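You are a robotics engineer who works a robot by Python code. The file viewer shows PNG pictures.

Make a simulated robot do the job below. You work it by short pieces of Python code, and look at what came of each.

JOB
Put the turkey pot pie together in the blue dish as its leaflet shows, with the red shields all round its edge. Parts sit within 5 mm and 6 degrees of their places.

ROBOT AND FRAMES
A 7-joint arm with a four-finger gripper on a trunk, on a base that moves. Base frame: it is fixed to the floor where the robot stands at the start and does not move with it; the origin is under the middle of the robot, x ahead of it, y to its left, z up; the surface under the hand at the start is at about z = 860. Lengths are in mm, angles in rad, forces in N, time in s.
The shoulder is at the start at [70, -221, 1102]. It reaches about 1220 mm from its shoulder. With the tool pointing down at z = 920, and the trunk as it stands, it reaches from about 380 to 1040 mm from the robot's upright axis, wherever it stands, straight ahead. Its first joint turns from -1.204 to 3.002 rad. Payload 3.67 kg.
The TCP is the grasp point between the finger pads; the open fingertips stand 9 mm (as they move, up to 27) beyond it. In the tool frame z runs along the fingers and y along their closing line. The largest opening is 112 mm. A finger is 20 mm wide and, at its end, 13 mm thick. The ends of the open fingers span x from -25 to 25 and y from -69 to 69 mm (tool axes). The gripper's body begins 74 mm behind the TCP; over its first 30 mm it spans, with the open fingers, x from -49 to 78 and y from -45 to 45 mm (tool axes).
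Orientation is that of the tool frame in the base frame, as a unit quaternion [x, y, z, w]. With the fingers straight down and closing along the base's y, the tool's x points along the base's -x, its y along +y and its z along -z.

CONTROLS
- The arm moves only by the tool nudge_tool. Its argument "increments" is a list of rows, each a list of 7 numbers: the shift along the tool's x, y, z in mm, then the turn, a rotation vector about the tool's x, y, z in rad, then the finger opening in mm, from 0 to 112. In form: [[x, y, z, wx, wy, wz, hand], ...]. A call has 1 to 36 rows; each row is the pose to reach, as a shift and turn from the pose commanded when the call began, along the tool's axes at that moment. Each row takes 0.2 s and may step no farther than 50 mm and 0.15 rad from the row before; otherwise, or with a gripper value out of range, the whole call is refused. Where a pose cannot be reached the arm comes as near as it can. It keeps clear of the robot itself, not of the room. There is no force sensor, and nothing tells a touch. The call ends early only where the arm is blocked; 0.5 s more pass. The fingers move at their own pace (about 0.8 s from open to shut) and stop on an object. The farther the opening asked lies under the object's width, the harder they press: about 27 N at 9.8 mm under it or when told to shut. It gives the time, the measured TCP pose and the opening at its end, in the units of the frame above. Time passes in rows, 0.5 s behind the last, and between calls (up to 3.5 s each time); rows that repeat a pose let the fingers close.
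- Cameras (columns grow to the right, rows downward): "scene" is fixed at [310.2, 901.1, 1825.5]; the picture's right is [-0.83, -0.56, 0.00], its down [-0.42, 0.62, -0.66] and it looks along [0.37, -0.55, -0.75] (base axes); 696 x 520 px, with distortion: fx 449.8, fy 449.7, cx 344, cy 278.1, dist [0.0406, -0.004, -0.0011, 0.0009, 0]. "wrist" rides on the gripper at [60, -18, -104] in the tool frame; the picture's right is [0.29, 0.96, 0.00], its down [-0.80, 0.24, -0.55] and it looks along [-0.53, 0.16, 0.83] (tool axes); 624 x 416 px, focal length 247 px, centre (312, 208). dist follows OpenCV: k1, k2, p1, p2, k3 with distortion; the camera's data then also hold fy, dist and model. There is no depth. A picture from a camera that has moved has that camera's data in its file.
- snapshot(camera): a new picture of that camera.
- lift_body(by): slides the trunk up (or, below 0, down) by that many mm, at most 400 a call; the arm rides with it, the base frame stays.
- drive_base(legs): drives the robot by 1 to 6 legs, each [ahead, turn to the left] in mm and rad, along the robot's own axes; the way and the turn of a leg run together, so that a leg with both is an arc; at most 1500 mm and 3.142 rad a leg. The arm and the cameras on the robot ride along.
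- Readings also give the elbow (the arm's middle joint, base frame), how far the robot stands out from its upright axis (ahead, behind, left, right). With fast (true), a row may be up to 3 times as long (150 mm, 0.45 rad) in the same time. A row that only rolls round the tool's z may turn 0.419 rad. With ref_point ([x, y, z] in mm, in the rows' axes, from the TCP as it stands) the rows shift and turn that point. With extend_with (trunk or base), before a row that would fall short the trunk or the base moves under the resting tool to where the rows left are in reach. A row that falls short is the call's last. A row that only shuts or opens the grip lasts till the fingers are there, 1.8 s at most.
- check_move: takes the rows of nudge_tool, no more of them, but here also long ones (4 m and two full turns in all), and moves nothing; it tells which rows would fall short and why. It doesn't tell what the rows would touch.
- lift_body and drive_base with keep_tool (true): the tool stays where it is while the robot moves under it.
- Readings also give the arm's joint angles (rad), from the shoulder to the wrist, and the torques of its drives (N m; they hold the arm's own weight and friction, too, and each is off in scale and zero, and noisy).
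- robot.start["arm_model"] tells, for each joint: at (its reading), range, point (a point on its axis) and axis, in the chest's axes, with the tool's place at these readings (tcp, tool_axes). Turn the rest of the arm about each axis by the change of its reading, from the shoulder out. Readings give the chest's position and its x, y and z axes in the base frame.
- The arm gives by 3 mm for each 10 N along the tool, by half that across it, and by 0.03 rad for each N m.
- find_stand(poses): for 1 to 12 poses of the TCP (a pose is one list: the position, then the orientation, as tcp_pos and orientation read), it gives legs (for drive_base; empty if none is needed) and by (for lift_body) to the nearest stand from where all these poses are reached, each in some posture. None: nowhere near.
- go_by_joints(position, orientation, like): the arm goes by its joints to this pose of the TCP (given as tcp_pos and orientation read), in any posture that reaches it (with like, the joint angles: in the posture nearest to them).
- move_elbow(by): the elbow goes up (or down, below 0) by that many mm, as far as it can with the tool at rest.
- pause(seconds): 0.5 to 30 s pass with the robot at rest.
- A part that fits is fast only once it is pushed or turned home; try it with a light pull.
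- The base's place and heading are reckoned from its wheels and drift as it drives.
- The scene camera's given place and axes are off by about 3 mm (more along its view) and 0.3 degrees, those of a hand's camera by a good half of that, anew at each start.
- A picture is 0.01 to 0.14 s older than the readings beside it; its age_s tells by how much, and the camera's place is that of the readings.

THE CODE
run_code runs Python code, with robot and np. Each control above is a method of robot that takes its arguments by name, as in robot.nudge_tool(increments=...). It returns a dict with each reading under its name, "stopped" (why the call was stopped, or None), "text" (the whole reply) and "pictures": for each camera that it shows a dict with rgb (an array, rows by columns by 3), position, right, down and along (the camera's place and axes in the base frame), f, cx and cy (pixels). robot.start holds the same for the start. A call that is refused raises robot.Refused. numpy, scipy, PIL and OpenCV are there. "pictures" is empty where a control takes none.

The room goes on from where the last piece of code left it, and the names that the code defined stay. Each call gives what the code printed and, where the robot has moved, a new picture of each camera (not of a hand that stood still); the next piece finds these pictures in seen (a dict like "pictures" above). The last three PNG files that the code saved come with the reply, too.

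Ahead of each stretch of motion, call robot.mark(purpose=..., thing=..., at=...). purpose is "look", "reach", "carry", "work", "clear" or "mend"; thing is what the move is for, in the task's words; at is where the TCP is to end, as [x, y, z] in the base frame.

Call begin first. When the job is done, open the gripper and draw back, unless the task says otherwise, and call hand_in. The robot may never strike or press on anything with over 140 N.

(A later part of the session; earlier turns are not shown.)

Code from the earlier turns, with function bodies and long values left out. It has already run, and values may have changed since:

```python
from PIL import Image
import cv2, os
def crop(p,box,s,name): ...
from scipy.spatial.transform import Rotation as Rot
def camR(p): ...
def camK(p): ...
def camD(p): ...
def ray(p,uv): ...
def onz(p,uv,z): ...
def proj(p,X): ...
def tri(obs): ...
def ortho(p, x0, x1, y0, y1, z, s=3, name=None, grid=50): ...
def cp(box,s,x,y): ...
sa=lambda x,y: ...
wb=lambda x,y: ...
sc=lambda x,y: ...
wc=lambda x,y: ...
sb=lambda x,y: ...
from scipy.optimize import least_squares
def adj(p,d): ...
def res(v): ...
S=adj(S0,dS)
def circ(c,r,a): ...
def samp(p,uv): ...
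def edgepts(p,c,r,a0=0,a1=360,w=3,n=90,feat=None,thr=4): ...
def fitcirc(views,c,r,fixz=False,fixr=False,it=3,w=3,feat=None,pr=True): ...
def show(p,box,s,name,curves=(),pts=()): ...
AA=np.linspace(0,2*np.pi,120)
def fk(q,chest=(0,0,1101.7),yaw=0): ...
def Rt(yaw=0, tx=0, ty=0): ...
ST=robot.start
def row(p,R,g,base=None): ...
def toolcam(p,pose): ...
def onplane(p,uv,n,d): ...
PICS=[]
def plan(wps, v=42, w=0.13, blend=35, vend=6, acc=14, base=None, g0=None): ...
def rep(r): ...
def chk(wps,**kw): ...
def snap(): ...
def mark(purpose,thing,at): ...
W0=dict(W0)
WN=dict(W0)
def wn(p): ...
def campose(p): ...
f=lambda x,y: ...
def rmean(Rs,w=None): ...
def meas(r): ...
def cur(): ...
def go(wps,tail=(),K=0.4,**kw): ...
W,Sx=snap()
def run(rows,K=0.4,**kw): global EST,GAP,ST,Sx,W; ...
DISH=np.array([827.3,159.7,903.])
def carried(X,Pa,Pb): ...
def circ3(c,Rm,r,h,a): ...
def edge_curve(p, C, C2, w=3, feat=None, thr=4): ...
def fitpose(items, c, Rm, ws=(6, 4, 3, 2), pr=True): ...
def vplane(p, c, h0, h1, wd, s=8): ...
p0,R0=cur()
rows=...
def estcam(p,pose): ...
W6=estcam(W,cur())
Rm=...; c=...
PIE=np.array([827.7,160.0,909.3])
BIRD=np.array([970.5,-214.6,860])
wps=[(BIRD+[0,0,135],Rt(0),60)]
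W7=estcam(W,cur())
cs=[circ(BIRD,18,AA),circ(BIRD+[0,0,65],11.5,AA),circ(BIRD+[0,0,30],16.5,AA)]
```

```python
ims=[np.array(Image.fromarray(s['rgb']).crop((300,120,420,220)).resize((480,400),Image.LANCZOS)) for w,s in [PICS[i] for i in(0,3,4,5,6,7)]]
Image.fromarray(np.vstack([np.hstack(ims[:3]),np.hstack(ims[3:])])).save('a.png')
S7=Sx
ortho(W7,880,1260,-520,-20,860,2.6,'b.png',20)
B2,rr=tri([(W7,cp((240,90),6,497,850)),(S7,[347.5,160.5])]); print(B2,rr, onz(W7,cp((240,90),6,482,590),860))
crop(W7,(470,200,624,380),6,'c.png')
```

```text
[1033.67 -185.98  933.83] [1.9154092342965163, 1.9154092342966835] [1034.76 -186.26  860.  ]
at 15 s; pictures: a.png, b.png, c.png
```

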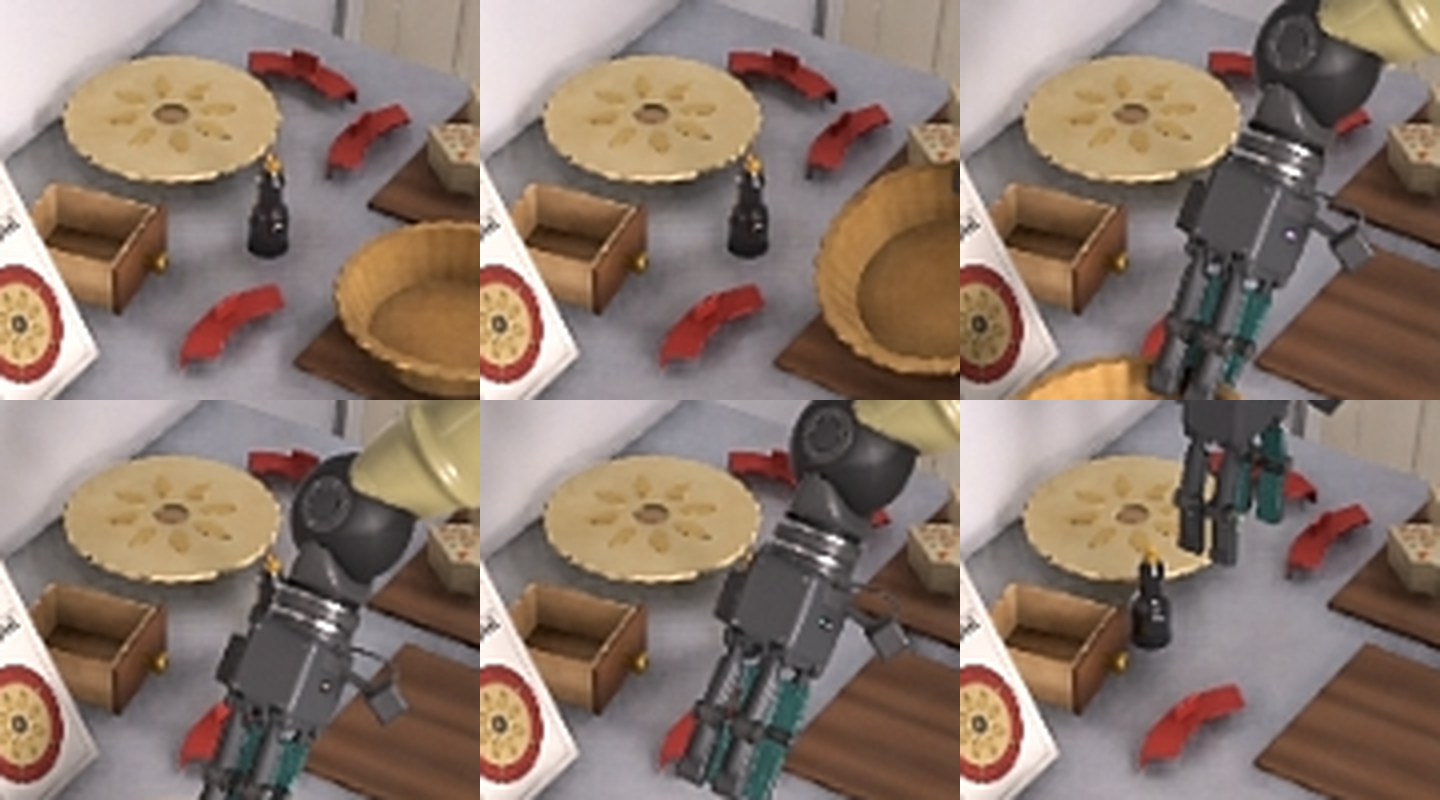

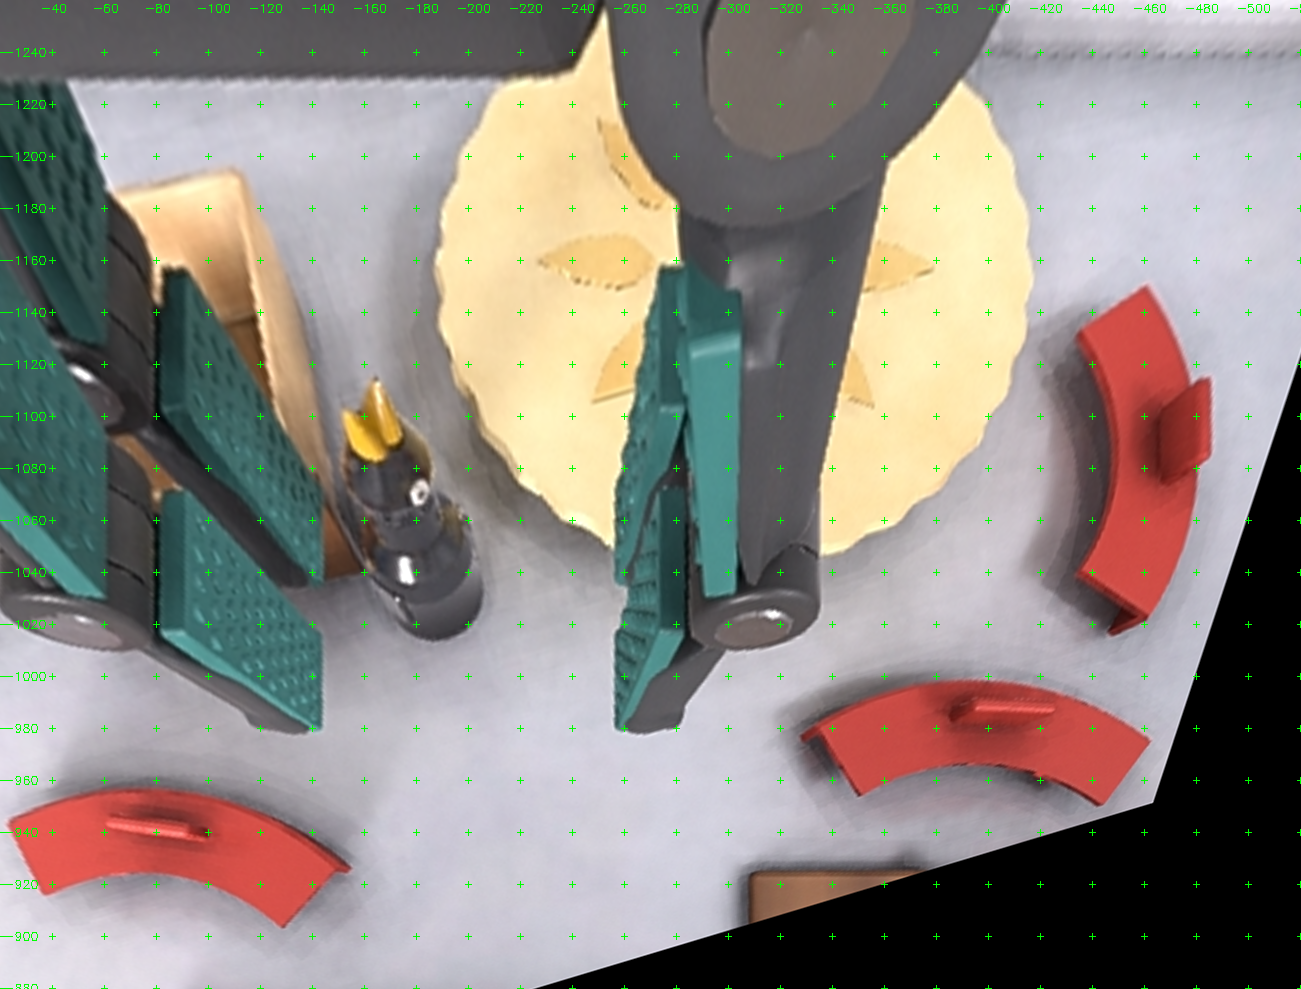

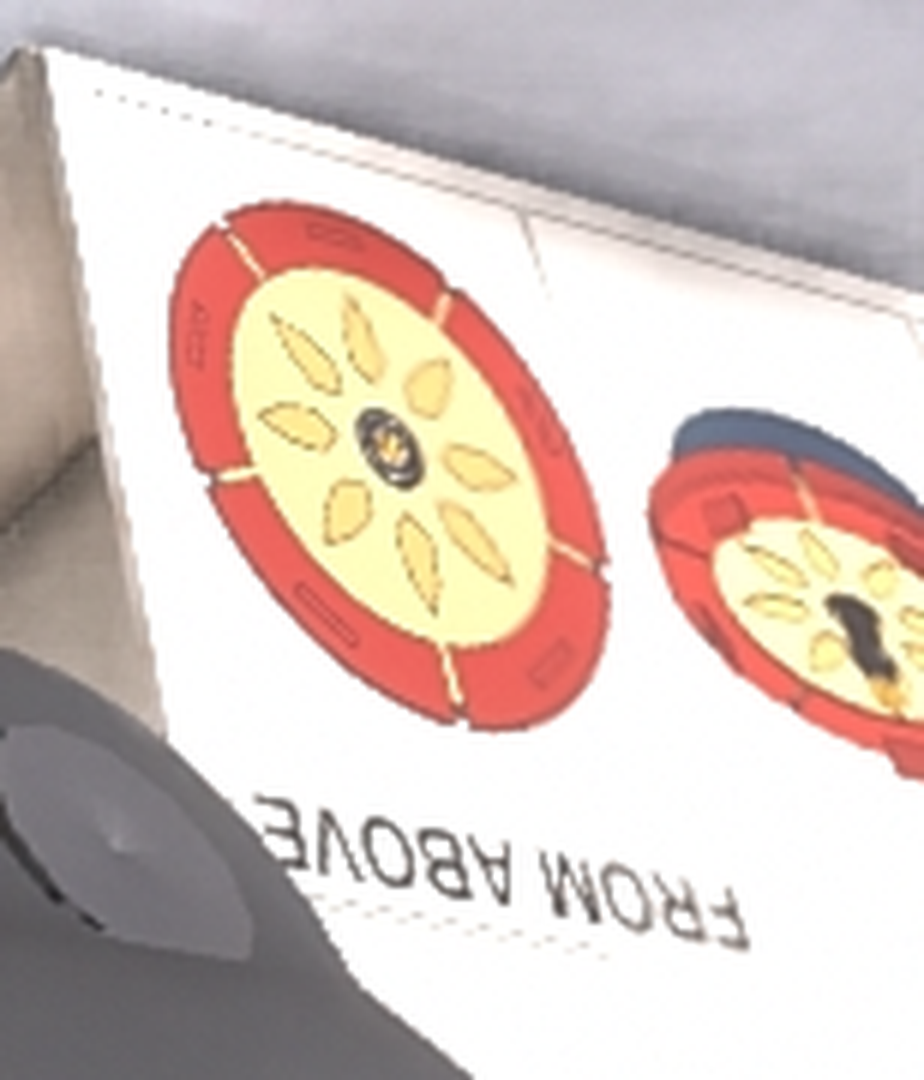

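```python
print(tri([(S,sc(365,545)),(W0,wc(770,1062))]),tri([(S,sc(222,718)),(W0,wc(944,1063))]),tri([(S,sc(235,843)),(W0,wc(932,997))]),onz(W0,wc(775,995),860))
b,rb=fitcirc([(W7,[(100,260)])],[1033,-186.5,860],18,fixz=True,fixr=True,w=3)
BIRD=np.array([b[0],b[1],860])
Image.fromarray(np.hstack([vplane(p,BIRD,830,970,30) for p in(S7,W7)])).save('a.png')
ims=[ortho(p,960,1160,-300,-60,z,2.5,None,20) for p,z in((W0,910),(S,910),(S7,910))]
Image.fromarray(np.hstack(ims)).save('b.png')
```

```text
(array([1044.81, -160.12,  904.48]), [3.7176166885983357, 3.717616688598211]) (array([1025.83,  -61.25,  903.4 ]), [1.6807196289605464, 1.6807196289602437]) (array([1022.44,  -61.89,  856.65]), [2.44479832963128, 2.4447983296308324]) [1041.95 -157.56  860.  ]
c [1031.59 -187.29  860.  ] r 18.0 med px 0.14 [53]
at 15 s; pictures: a.png, b.png
```

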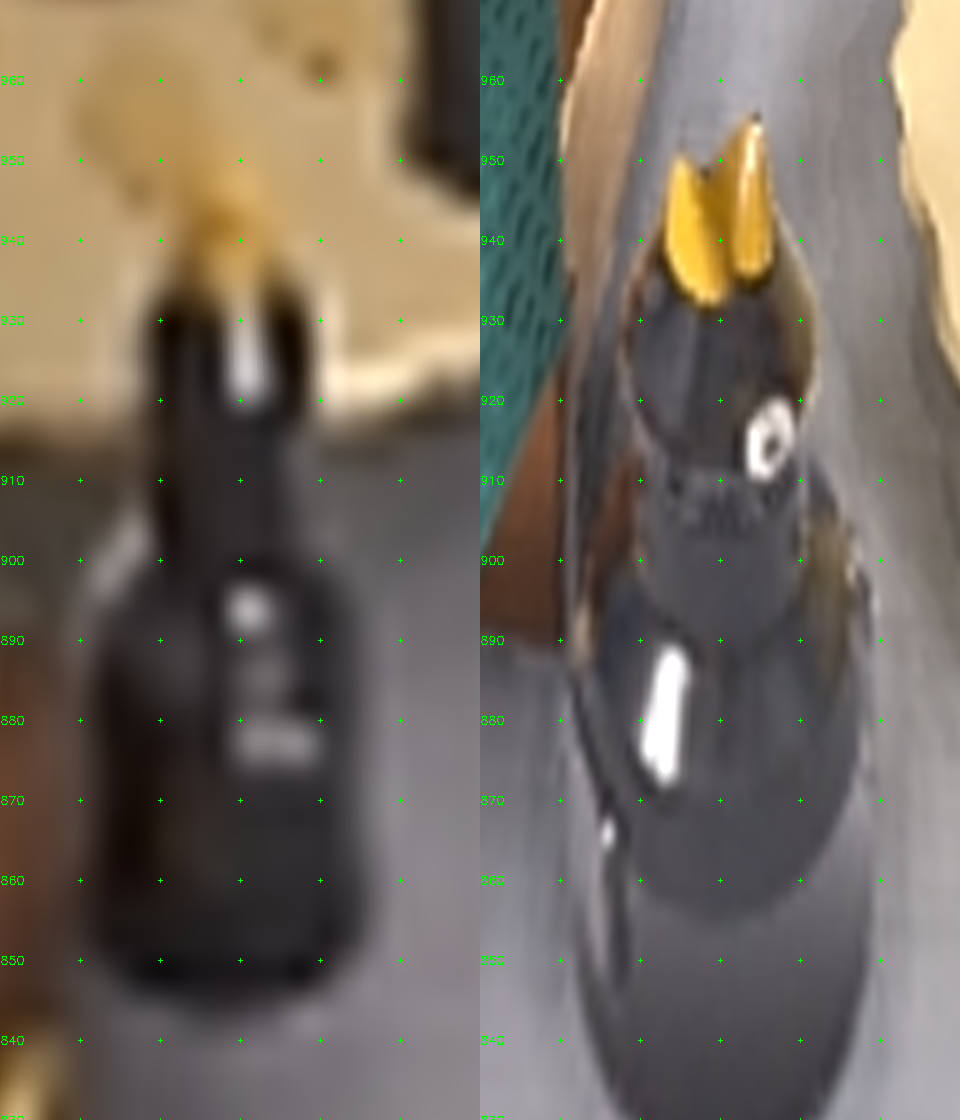

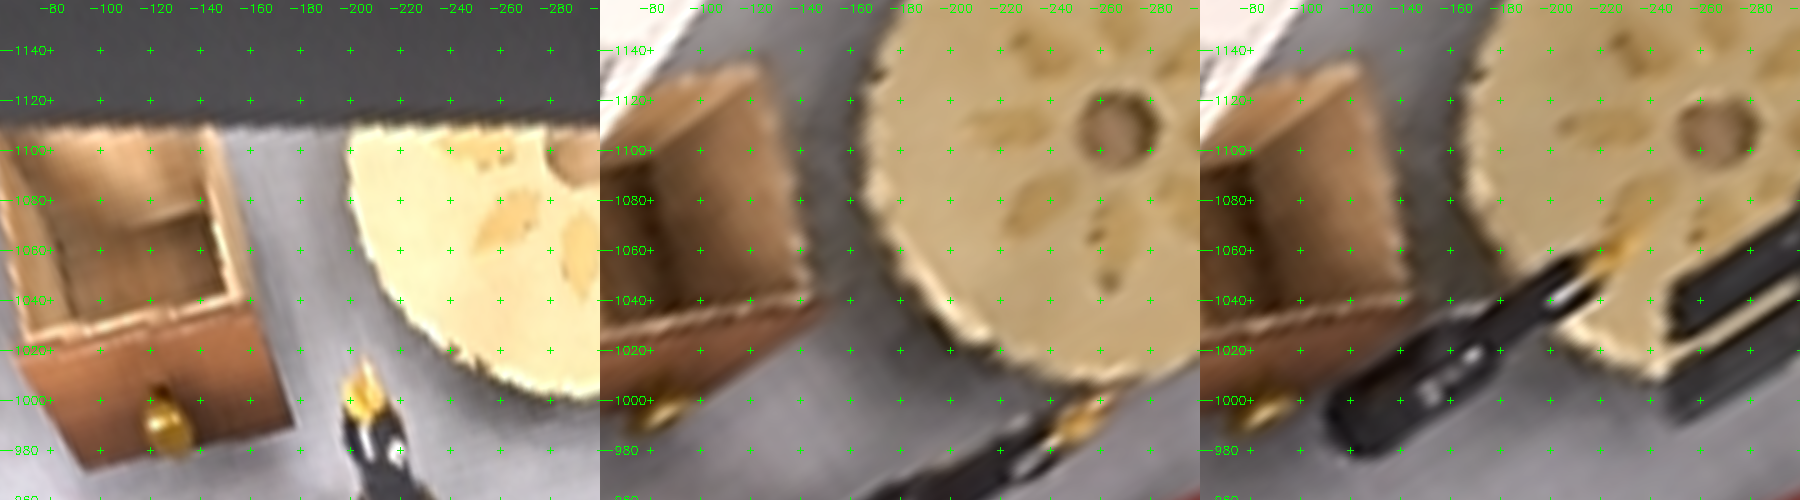

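```python
BIRD=np.array([1031.5,-187.0,860])
gb=BIRD+[0,0,77]
mark('reach','pie bird',gb)
go([(BIRD+[0,0,128],Rt(0),52,28),(gb,Rt(0),44,18)],K=0.15,blend=25)
W8=estcam(W,cur())
cs=[circ(BIRD,18,AA),circ(BIRD+[0,0,66],12,AA)]
show(W8,(230,70,410,300),4.5,'a.png',cs)
```

```text
rows 7
t 17.4 tcp [1031.4, -186.9, 937.3] gap 43.4 stopped None 
 q [1.965, -0.044, -0.016, 0.698, 0.037, -1.267, 0.021] tq [56.56, 2.08, -2.57, -16.7, 0.12, -0.09, 0.13] elbow [562.3, -200.0, 1266.7] chest [0.2, -0.8, 1102.1]
pic 8
 meas-cmd [0.57 0.6  0.08] (cam [ 1.24  1.09 -0.13] ) rot [0.23 0.   0.13]
at 17 s; pictures: scene, wrist, a.png
```

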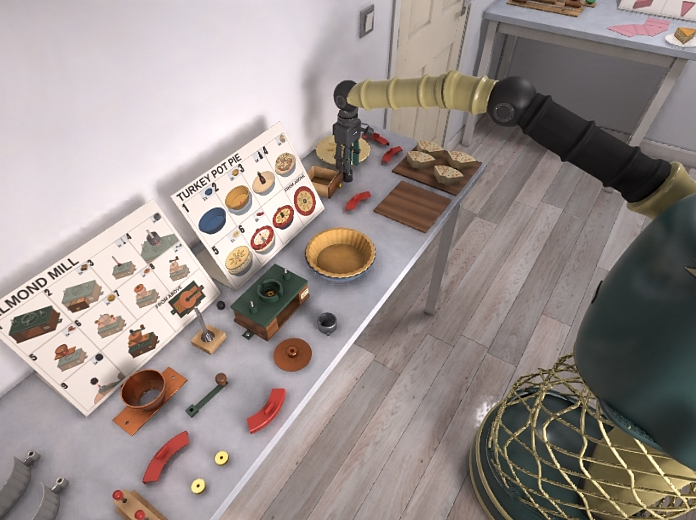

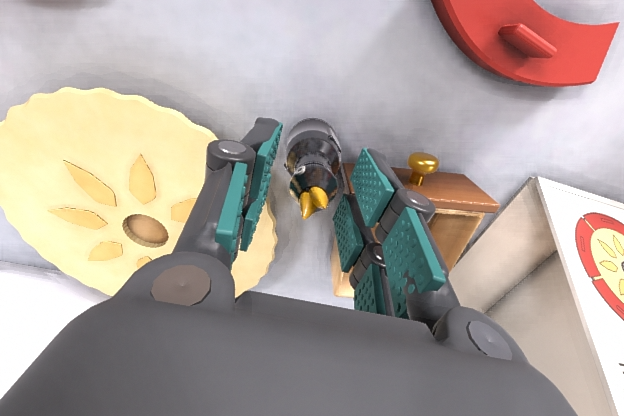

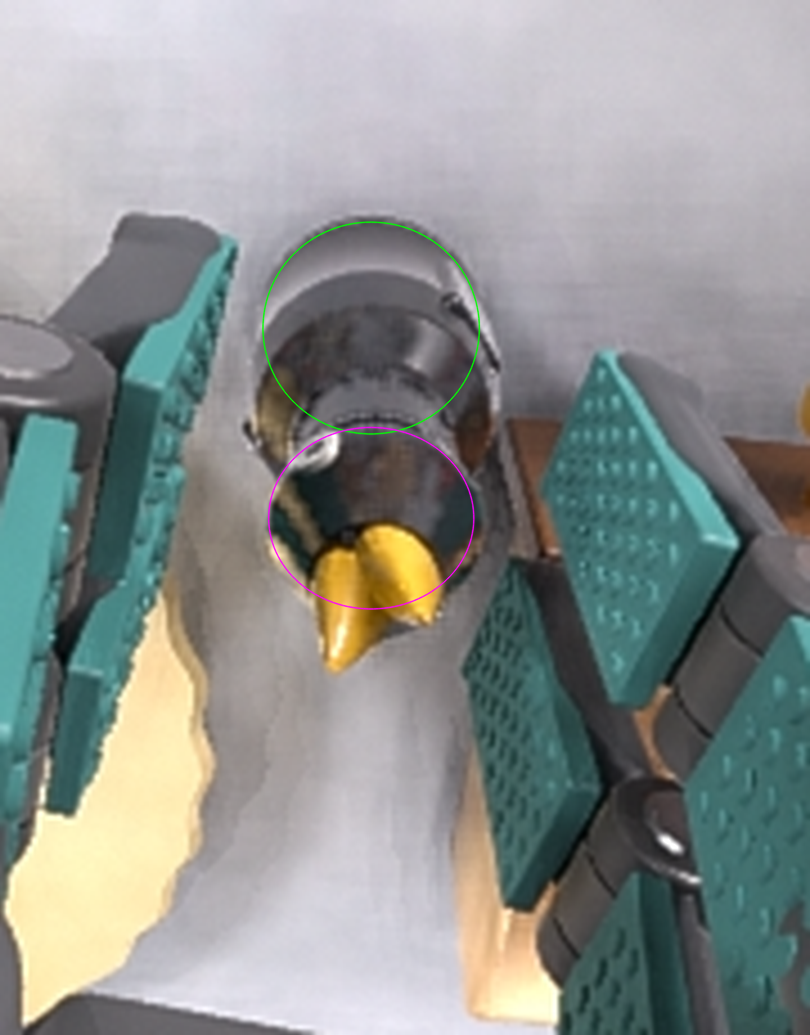

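```python
S8=Sx
run([[0,0,0,0,0,0,10]],K=0.1)
W9=estcam(W,cur())
if 17<ST['finger_gap']<28:
    p0,R0=cur()
    mark('carry','pie bird',[PIE[0],PIE[1],945])
    go([(p0+[-4,0,72],Rt(0),10,25),(np.array([PIE[0],PIE[1],1012]),Rt(0),10),(np.array([PIE[0],PIE[1],985]),Rt(0),10,15)],K=0.15,acc=10)
    W10=estcam(W,cur()); p=cur()[0]
    cs=[circ(p-[0,0,77],18,AA),circ(p-[0,0,11],12,AA),circ(PIE,89,AA),circ(PIE-[0,0,42],69,AA)]
    show(W10,(160,0,480,300),3.5,'a.png',cs)
```

```text
t 18.0 tcp [1031.7, -187.0, 937.0] gap 22.7 stopped None 
 q [1.963, -0.044, -0.016, 0.696, 0.037, -1.269, 0.021] tq [56.48, 2.68, -2.74, -16.46, 0.12, -0.07, 0.14] elbow [562.3, -200.0, 1266.7] chest [0.3, -0.8, 1102.2]
pic 9
 meas-cmd [ 0.77  0.37 -0.23] (cam [ 1.44  0.83 -0.45] ) rot [0.2  0.01 0.12]
rows 17
t 21.9 tcp [826.8, 159.0, 986.7] gap 22.7 stopped None 
 q [2.307, -0.25, 0.461, 1.25, -0.204, -1.052, 0.59] tq [45.12, 14.71, 0.65, -15.36, 0.18, -0.03, 0.15] elbow [465.4, -78.2, 1410.8] chest [0.1, -0.6, 1101.8]
pic 10
 meas-cmd [-1.06  0.43  1.64] (cam [-1.22  1.86  1.58] ) rot [ 0.29 -0.03  0.12]
at 22 s; pictures: scene, wrist, a.png
```

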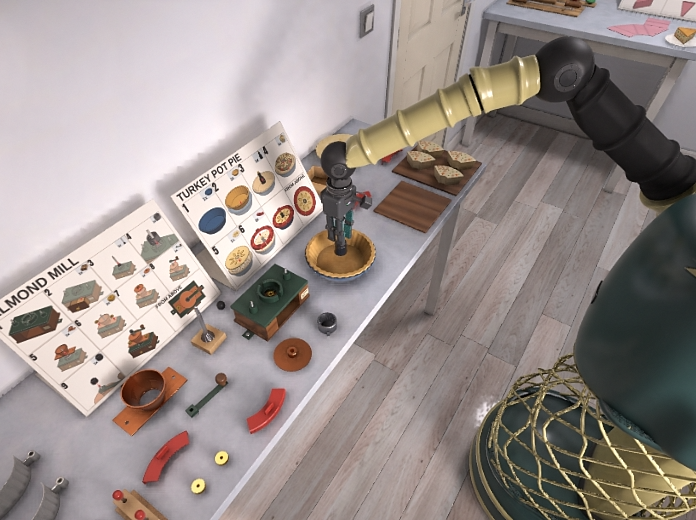

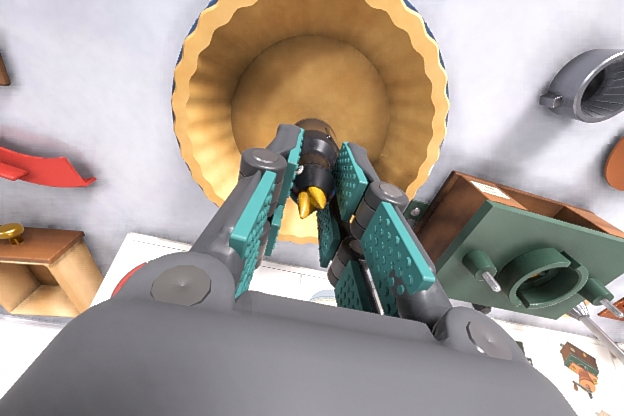

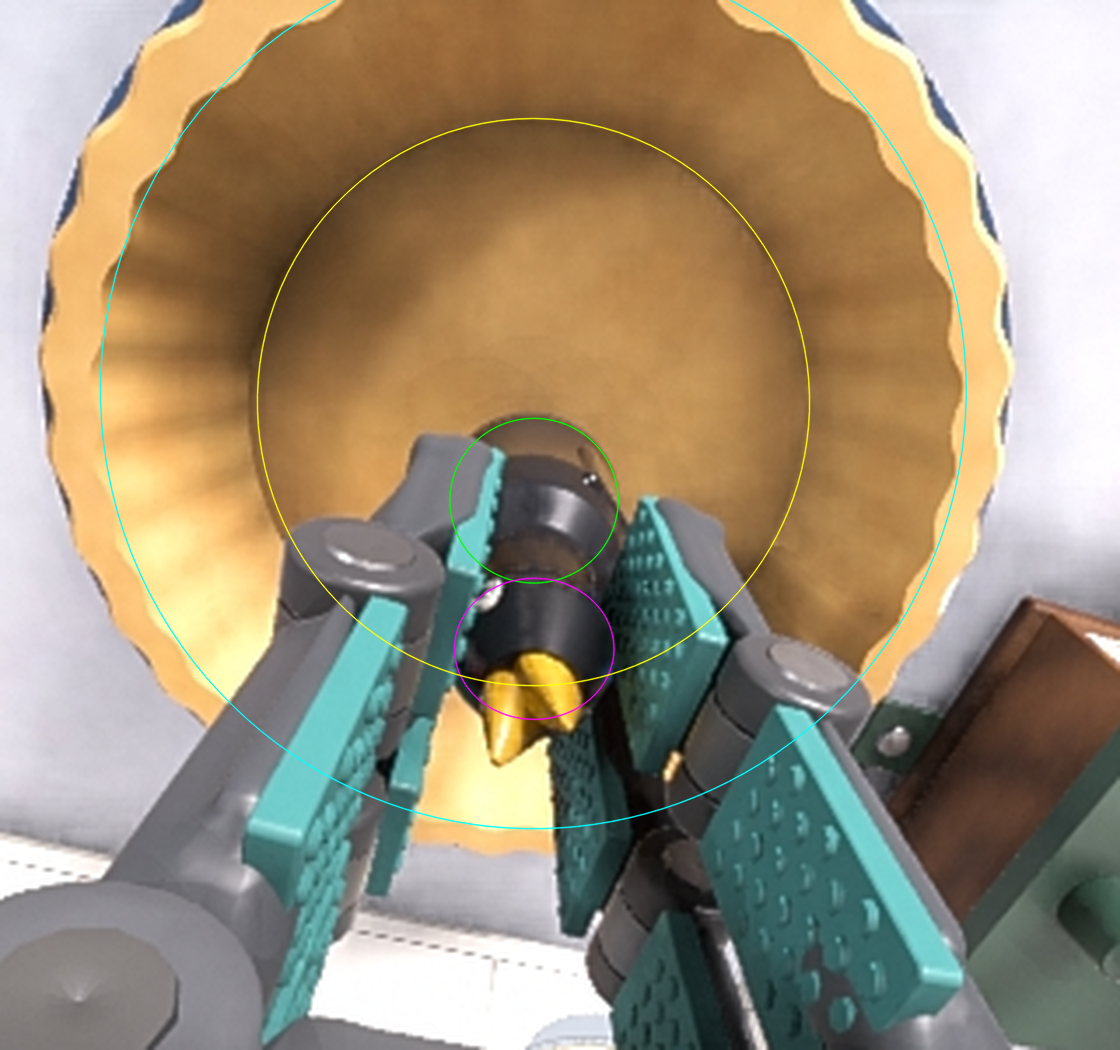

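```python
p=cur()[0]
a=fitcirc([(W10,[(-100,-55),(-15,5),(65,150),(235,260)])],PIE,89,fixz=True,w=3)
b=fitcirc([(W10,[(70,300)])],PIE-[0,0,42],69,fixz=True,w=3)
b2=fitcirc([(W10,[(70,300)]),(Sx,[(-130,-75),(-30,30)]),(W6,[(80,200)])],PIE-[0,0,42],69,w=2)
c_=fitcirc([(W10,[(110,230)])],p-[0,0,77],18,fixz=True,fixr=True,w=3)
c8=fitcirc([(W8,[(110,250)])],BIRD,18,fixz=True,fixr=True,w=3)
print(p)
```

```text
c [829.05 158.75 909.3 ] r 89.1 med px 0.71 [56]
c [829.28 158.84 867.3 ] r 69.9 med px 0.16 [75]
c [828.17 158.66 869.02] r 68.9 med px 0.33 [72, 38, 40]
c [826.81 159.41 908.25] r 18.0 med px 0.24 [40]
c [1030.78 -187.51  860.  ] r 18.0 med px 0.25 [46]
[827.54 160.06 985.25]
at 22 s; pictures: none, as the robot has not moved
```

```python
go([(np.array([829.3,159.4,944.5]),Rt(0),10,14)],K=0.1,vend=3,acc=5)
W11=estcam(W,cur()); p=cur()[0]
b=fitcirc([(W11,[(70,130),(230,300)])],[828.5,158.8,868],69,fixz=True,w=3)
b2=fitcirc([(W10,[(70,300)]),(W11,[(70,130),(230,300)])],[828.5,158.8,868],69,w=2)
c_=fitcirc([(W11,[(110,230)])],[p[0],p[1],868],18,fixz=True,fixr=True,w=3)
```

```text
rows 5
t 23.0 tcp [829.8, 160.8, 946.6] gap 22.7 stopped None 
 q [2.262, -0.255, 0.452, 1.255, -0.225, -1.005, 0.6] tq [41.7, 13.62, -0.13, -12.9, -0.05, 0.01, 0.09] elbow [477.7, -75.7, 1391.8] chest [-0.6, -0.8, 1102.7]
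pic 11
 meas-cmd [0.29 0.76 2.15] (cam [0.08 0.13 2.21] ) rot [0.2  0.02 0.12]
c [827.77 158.56 868.  ] r 68.9 med px 0.11 [40]
c [831.24 159.39 859.46] r 72.3 med px 0.20 [73, 41]
c [828.48 158.06 868.  ] r 18.0 med px 0.34 [40]
at 23 s; pictures: scene, wrist
```

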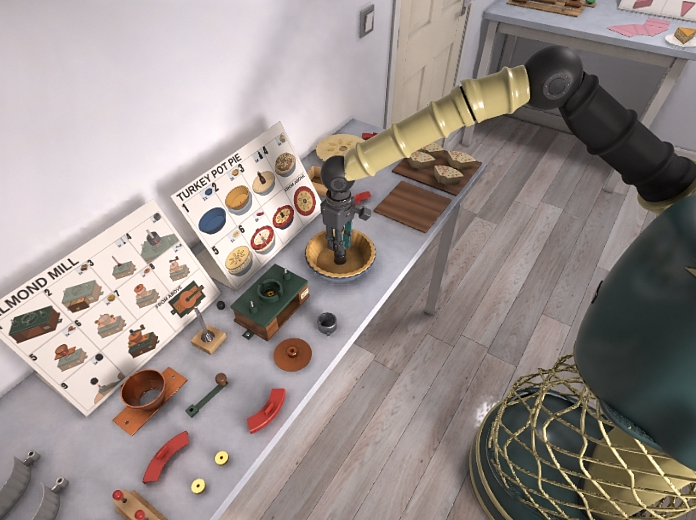

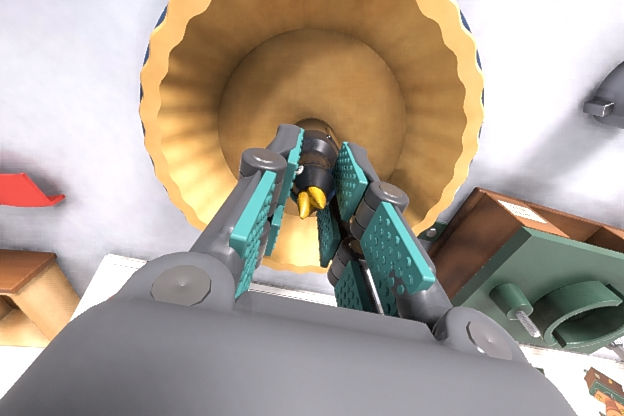

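```python
PIE=np.array([828.2,158.8,910.5])
def rz(a): return Rot.from_euler('z',a,degrees=True).as_matrix()
SH=dict(R=79.,r=21.,off=0.,ha=45.)
def wedge_pts(t,sh,n=(26,14,6)):
    # outline of the top, axis along +x, arcs centred on the origin; t shifts along the outline
    R,r,off,ha=sh['R'],sh['r'],sh['off'],np.radians(sh['ha']); out=[]
    a=np.linspace(-ha+.09,ha-.09,n[0])+t/R; out.append(np.c_[R*np.cos(a),R*np.sin(a)])
    for s in(1,-1):
        d=np.array([np.cos(ha),s*np.sin(ha)]); nn=np.array([np.sin(ha),-s*np.cos(ha)])
        out.append((np.linspace(r+4,R-5,n[1])+t)[:,None]*d+off*nn)
    a=np.linspace(-ha+.25,ha-.25,n[2])+t/r; out.append(np.c_[r*np.cos(a),r*np.sin(a)])
    o=np.vstack(out); return np.c_[o,np.zeros(len(o))]
def wedge_line(sh):
    R,r,off,ha=sh['R'],sh['r'],sh['off'],np.radians(sh['ha'])
    a=np.linspace(-1,1,30); A=a*(ha-off/R); B=-a*(ha-off/r)
    o=np.vstack([np.c_[R*np.cos(A),R*np.sin(A)],np.c_[r*np.cos(B),r*np.sin(B)]]); o=np.vstack([o,o[:1]]); return np.c_[o,np.zeros(len(o))]
def place(X,w): return X@rz(w[3]).T+w[:3]
def hand_mask(p):
    im=p['rgb'].astype(int); r,g,b=im[...,0],im[...,1],im[...,2]
    m=((g-r>12)&(b-r>5))|((im.max(2)<125)&(np.abs(r-b)<12)&(np.abs(r-g)<10))
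    m=cv2.morphologyEx(m.astype(np.uint8),cv2.MORPH_OPEN,np.ones((3,3),np.uint8))
    return cv2.dilate(m,np.ones((7,7),np.uint8))>0
def wedge_edges(p,w,sh,win):
    e,nn,ok=edge_curve(p,place(wedge_pts(0,sh),w),place(wedge_pts(.5,sh),w),win,feat=[.33,.33,.33],thr=8)
    if p['f']<300:
        m=hand_mask(p); ii=np.clip(np.round(e).astype(int),0,[623,415]); ok&=~m[ii[:,1],ii[:,0]]
    return e,nn,ok
def fitwedge(views,w,sh=None,shape=False,fixz=True,ws=(6,4,2.5),pr=True):
    sh=dict(sh or SH); w=np.array(w,float)
    for win in ws:
        E=[(p,)+wedge_edges(p,w,sh,win) for p in views]
        def un(v):
            s=dict(sh)
            if shape: s=dict(R=sh['R']+v[4],r=sh['r']+v[5],off=sh['off']+v[6],ha=sh['ha']+v[7])
            return w+v[:4]*[1,1,0 if fixz else 1,1],s
        def f(v):
            ww,s=un(v); X=place(wedge_pts(0,s),ww)
            return np.concatenate([((proj(p,X)-e)*nn).sum(1)[ok] for p,e,nn,ok in E]+[v*0.02])
        o=least_squares(f,np.zeros(8),loss='cauchy',f_scale=0.5); w,sh=un(o.x)
    if pr: print('wedge',w,{k:round(float(x),2) for k,x in sh.items()} if shape else '','med %.2f'%np.median(np.abs(o.fun[:-8])),[int(x[3].sum()) for x in E])
    return (w,sh) if shape else w
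def both(p): 
    a=campose(p); b=p['pose']; return estcam(p,((a[0]+b[0])/2,rmean([a[1],b[1]])))
V0=both(PICS[0][0]); V1=both(PICS[1][0]); V2=both(PICS[2][0]); V3=both(PICS[3][0])
wA=[740,-317.5,897.6,-89]; wB=[856,-346,897.6,-83.3]
for V in(V0,V1,V3):
    fitwedge([V],wA,shape=True); fitwedge([V],wB,shape=True)
wA,sh=fitwedge([V0,V1,V3],wA,shape=True,fixz=False); wB,sh2=fitwedge([V0,V1,V3],wB,shape=True,fixz=False)
show(V3,(0,0,200,320),3.5,'a.png',[place(wedge_line(sh),wA),place(wedge_line(sh2),wB)])
show(V1,(0,0,260,320),3.5,'b.png',[place(wedge_line(sh),wA),place(wedge_line(sh2),wB)])
for i,g,pt in((7,59.5,cp((240,90),6,830,381)),(8,43.4,cp((230,70),4.5,603,353))): print(g,onplane(WN,pt,[0,1,0],g/2))
```

```text
wedge [ 740.27 -316.68  897.6   -89.63] {'R': 78.66, 'r': 21.05, 'off': 0.76, 'ha': 44.9} med 0.10 [60]
wedge [ 855.16 -345.22  897.6   -83.51] {'R': 78.78, 'r': 21.52, 'off': 0.9, 'ha': 44.7} med 0.12 [60]
wedge [ 739.77 -317.69  897.6   -89.74] {'R': 77.98, 'r': 20.68, 'off': 0.49, 'ha': 45.09} med 0.11 [42]
wedge [ 854.59 -344.23  897.6   -90.16] {'R': 80.03, 'r': 23.0, 'off': 2.82, 'ha': 38.43} med 0.15 [54]
wedge [ 739.75 -317.08  897.6   -89.72] {'R': 78.45, 'r': 21.31, 'off': 0.87, 'ha': 45.04} med 0.12 [32]
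wedge [ 856.29 -346.33  897.6   -83.69] {'R': 77.97, 'r': 21.02, 'off': 0.54, 'ha': 44.9} med 0.12 [45]
wedge [ 739.76 -317.98  897.66  -89.67] {'R': 77.62, 'r': 20.44, 'off': 0.21, 'ha': 44.97} med 0.13 [60, 42, 31]
wedge [ 853.58 -343.19  899.32  -83.11] {'R': 80.4, 'r': 23.76, 'off': 2.79, 'ha': 45.04} med 0.24 [60, 43, 45]
59.5 [23.27 29.75 22.29]
43.4 [23.28 21.7  23.58]
at 23 s; pictures: a.png, b.png
```

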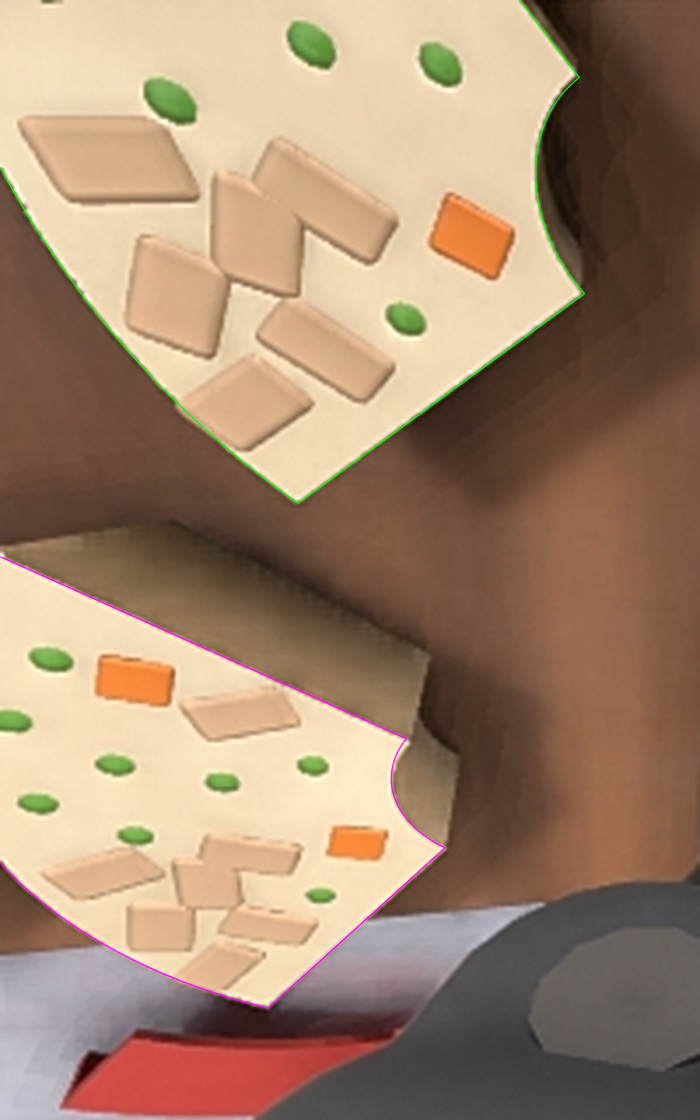

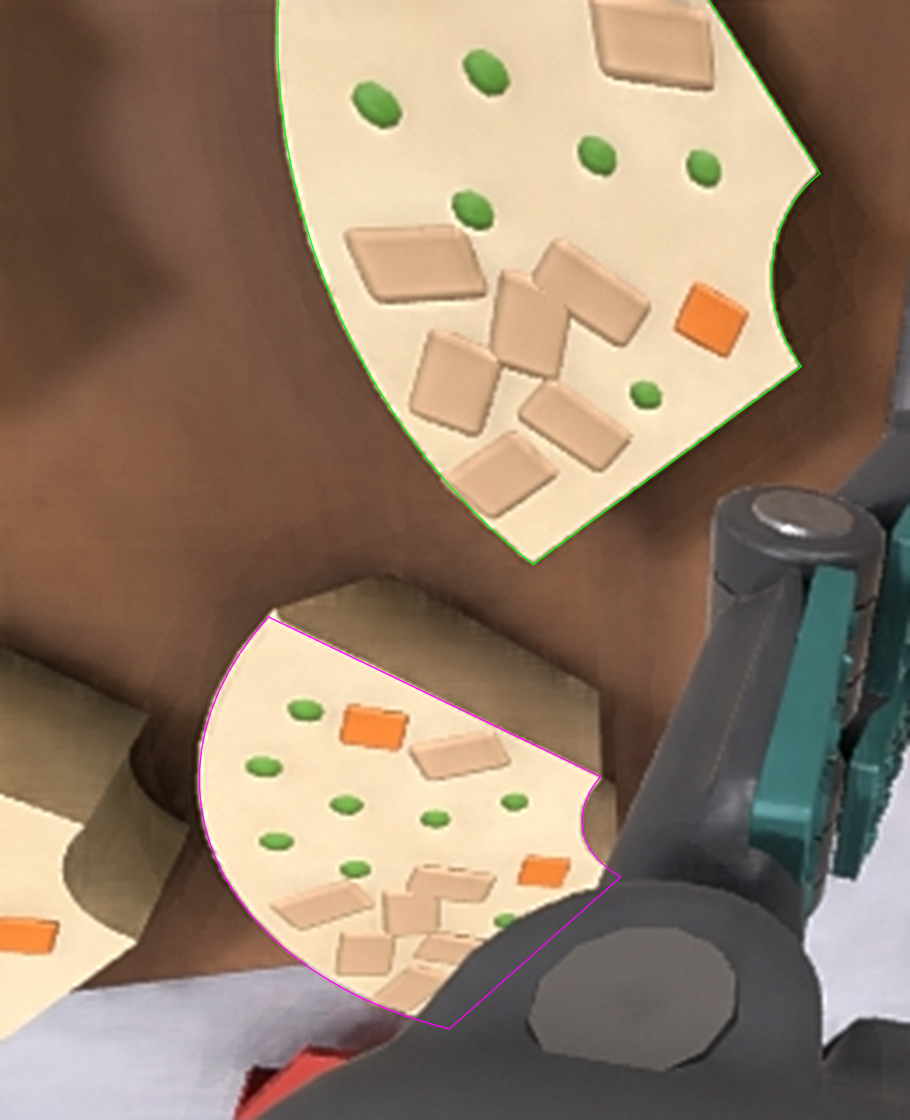

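```python
SH=dict(R=78.3,r=21.,off=0.7,ha=45.); ZW=897.7
wA=fitwedge([V0,V1,V3],[740,-317,ZW,-89.7]); wB=fitwedge([V0,V3],[855.5,-345.5,ZW,-83.6])
wC=fitwedge([V0,S],[741,-422.5,ZW,-90],ws=(3,2,2)); wD=fitwedge([V0,V1,V3,S],[862,-422,ZW,-87],ws=(4,3,2))
def tipz(g): return 27-(64-np.sqrt(64**2-(g/2-11.4)**2))
U0=25.
def wgrasp(w,flip=False,ov=9):
    yaw=w[3]+45; u=rz(yaw)[:,0]; v=rz(yaw-90)[:,0]; v1=np.sqrt(SH['R']**2-U0**2)
    p=np.array(w[:3])+u*(U0+25)+v*(v1+SH['off'])/2; p[2]=w[2]-ov+tipz(v1-SH['off'])
    return p,yaw+(180 if flip else 0)
g,yaw=wgrasp(wC); print(g,yaw)
p0,R0=cur()
mark('clear','pie bird',p0+[0,0,65])
run([[0,0,0,0,0,0,44]]+plan([(p0+[0,0,62],R0,50,25)],g0=44,vend=20),K=0.1)
W12=estcam(W,cur())
b=fitcirc([(W12,[(70,300)])],[828.2,158.8,869.3],69,fixz=True,w=3)
c_=fitcirc([(W12,[(110,250)])],[828.2,158.8,869.3],18.4,fixz=True,fixr=True,w=3)
```

```text
wedge [ 739.7  -317.31  897.7   -89.64]  med 0.14 [60, 42, 32]
wedge [ 855.8  -346.16  897.7   -83.47]  med 0.24 [60, 45]
wedge [ 741.02 -422.01  897.7   -89.63]  med 0.12 [34, 59]
wedge [ 863.58 -422.65  897.7   -90.03]  med 0.36 [14, 16, 0, 53]
[ 750.28 -483.79  910.47] -44.634816937001744
t 24.6 tcp [829.1, 160.3, 1006.1] gap 50.5 stopped None 
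 q [2.321, -0.243, 0.468, 1.234, -0.206, -1.082, 0.586] tq [44.68, 14.38, 0.56, -15.97, 0.15, -0.24, 0.16] elbow [458.8, -81.6, 1418.2] chest [0.3, -0.2, 1102.2]
pic 12
 meas-cmd [ 0.23  1.01 -0.92] (cam [ 0.69  1.2  -1.23] ) rot [ 0.24 -0.05  0.13]
c [828.41 158.73 869.3 ] r 69.5 med px 0.14 [75]
c [829.35 158.31 869.3 ] r 18.4 med px 0.21 [46]
at 25 s; pictures: scene, wrist
```

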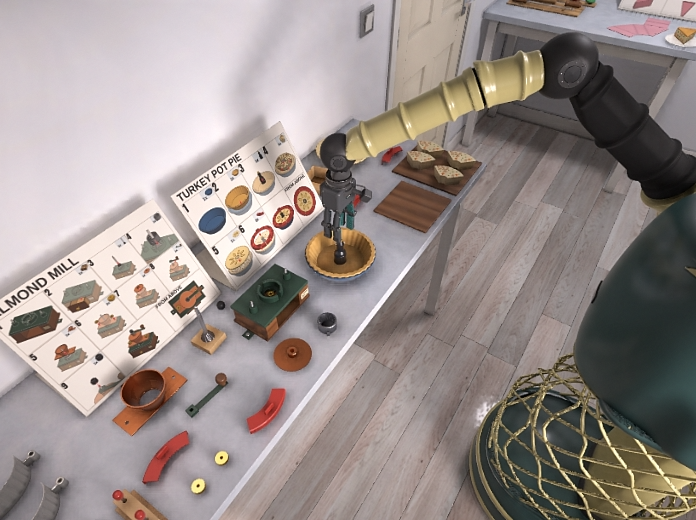

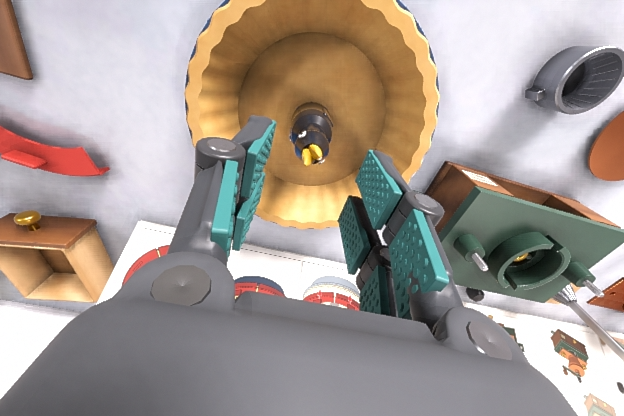

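```python
def wedge_hover(w,flip=False,via=()):
    g,yaw=wgrasp(w,flip); mark('reach','filling wedge',g)
    return g,yaw
def fingers(p,R,g):
    z=tipz(g); out=[]
    for sy in(1,-1):
        for x0 in(-25,5):
            a,b=sy*g/2,sy*(g/2+13)
            out.append(np.array([[x0,a,z],[x0+20,a,z],[x0+20,b,z],[x0,b,z],[x0,a,z]])@R.T+p)
    return out
g,yaw=wedge_hover(wC)
go([(np.array([790,-180,1006]),Rt(-24),75),(g+[0,0,52],Rt(yaw),90)],K=0.15,blend=120)
V=estcam(W,cur()); wC2=fitwedge([V],wC); wD2=fitwedge([V],wD)
g,yaw=wgrasp(wC2)
show(V,(0,0,624,330),2,'a.png',[place(wedge_line(SH),w) for w in(wA,wB,wC2,wD2)]+fingers(g,Rt(yaw),90))
```

```text
rows 18
t 28.9 tcp [751.1, -484.4, 962.2] gap 89.8 stopped None 
 q [2.534, 0.379, -0.147, 1.646, -0.293, -0.846, 0.63] tq [37.31, -14.58, 1.75, -13.61, 0.17, -0.14, 0.15] elbow [375.7, -419.7, 1477.4] chest [0.1, -0.6, 1101.8]
pic 13
 meas-cmd [ 0.16 -0.05  0.05] (cam [-0.49  0.52  0.37] ) rot [0.03 0.09 0.23]
wedge [ 740.05 -422.38  897.7   -89.71]  med 0.12 [60]
wedge [ 861.3  -422.17  897.7   -88.61]  med 0.08 [28]
at 29 s; pictures: scene, wrist, a.png
```

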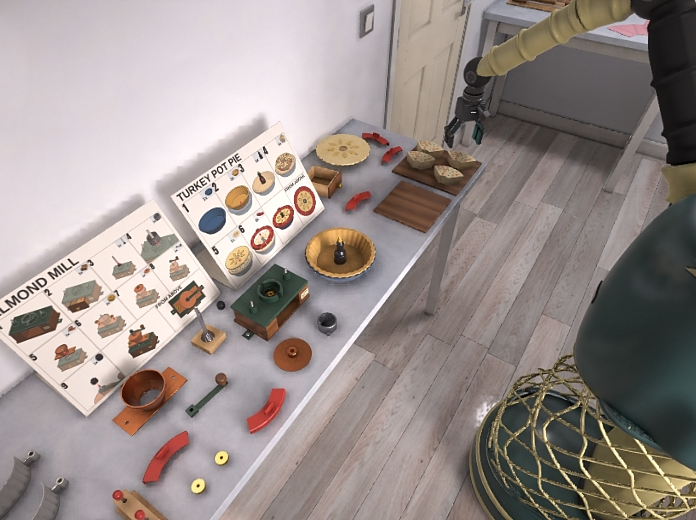

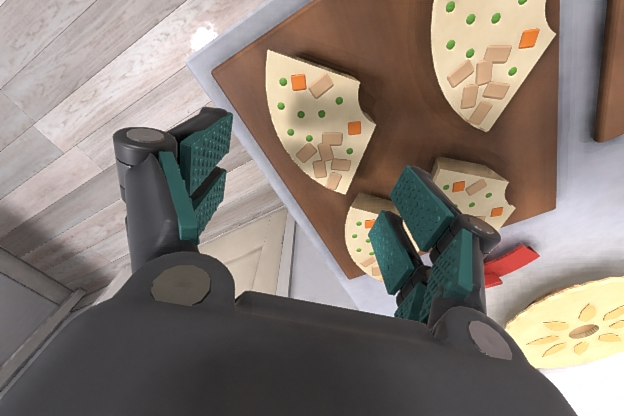

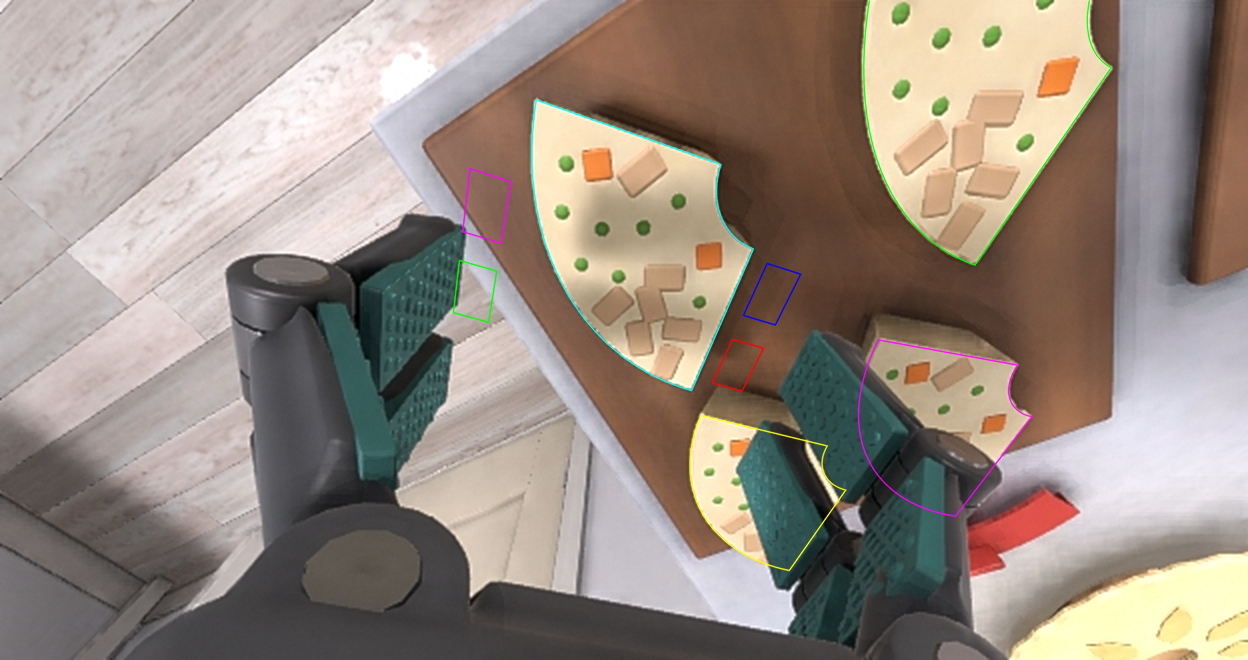

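```python
wD=wD2; wC=wC2
go([(g,Rt(yaw),88,20)],tail=[66],K=0.1,vend=4)
V=estcam(W,cur()); w=fitwedge([V],wC)
show(V,(120,40,480,320),3.3,'a.png',[place(wedge_line(SH),w)]+fingers(*cur(),ST['finger_gap']))
```

```text
rows 5
t 30.6 tcp [749.9, -483.9, 909.8] gap 71.8 stopped None 
 q [2.466, 0.386, -0.145, 1.658, -0.29, -0.768, 0.632] tq [38.35, -13.29, 1.13, -12.51, 0.06, -0.36, 0.11] elbow [395.2, -422.6, 1456.2] chest [0.1, -0.6, 1101.8]
pic 14
 meas-cmd [ 0.84  0.36 -0.66] (cam [ 1.02  0.46 -0.65] ) rot [0.15 0.15 0.02]
wedge [ 739.9  -423.34  897.7   -90.18]  med 0.20 [42]
at 31 s; pictures: scene, wrist, a.png
```

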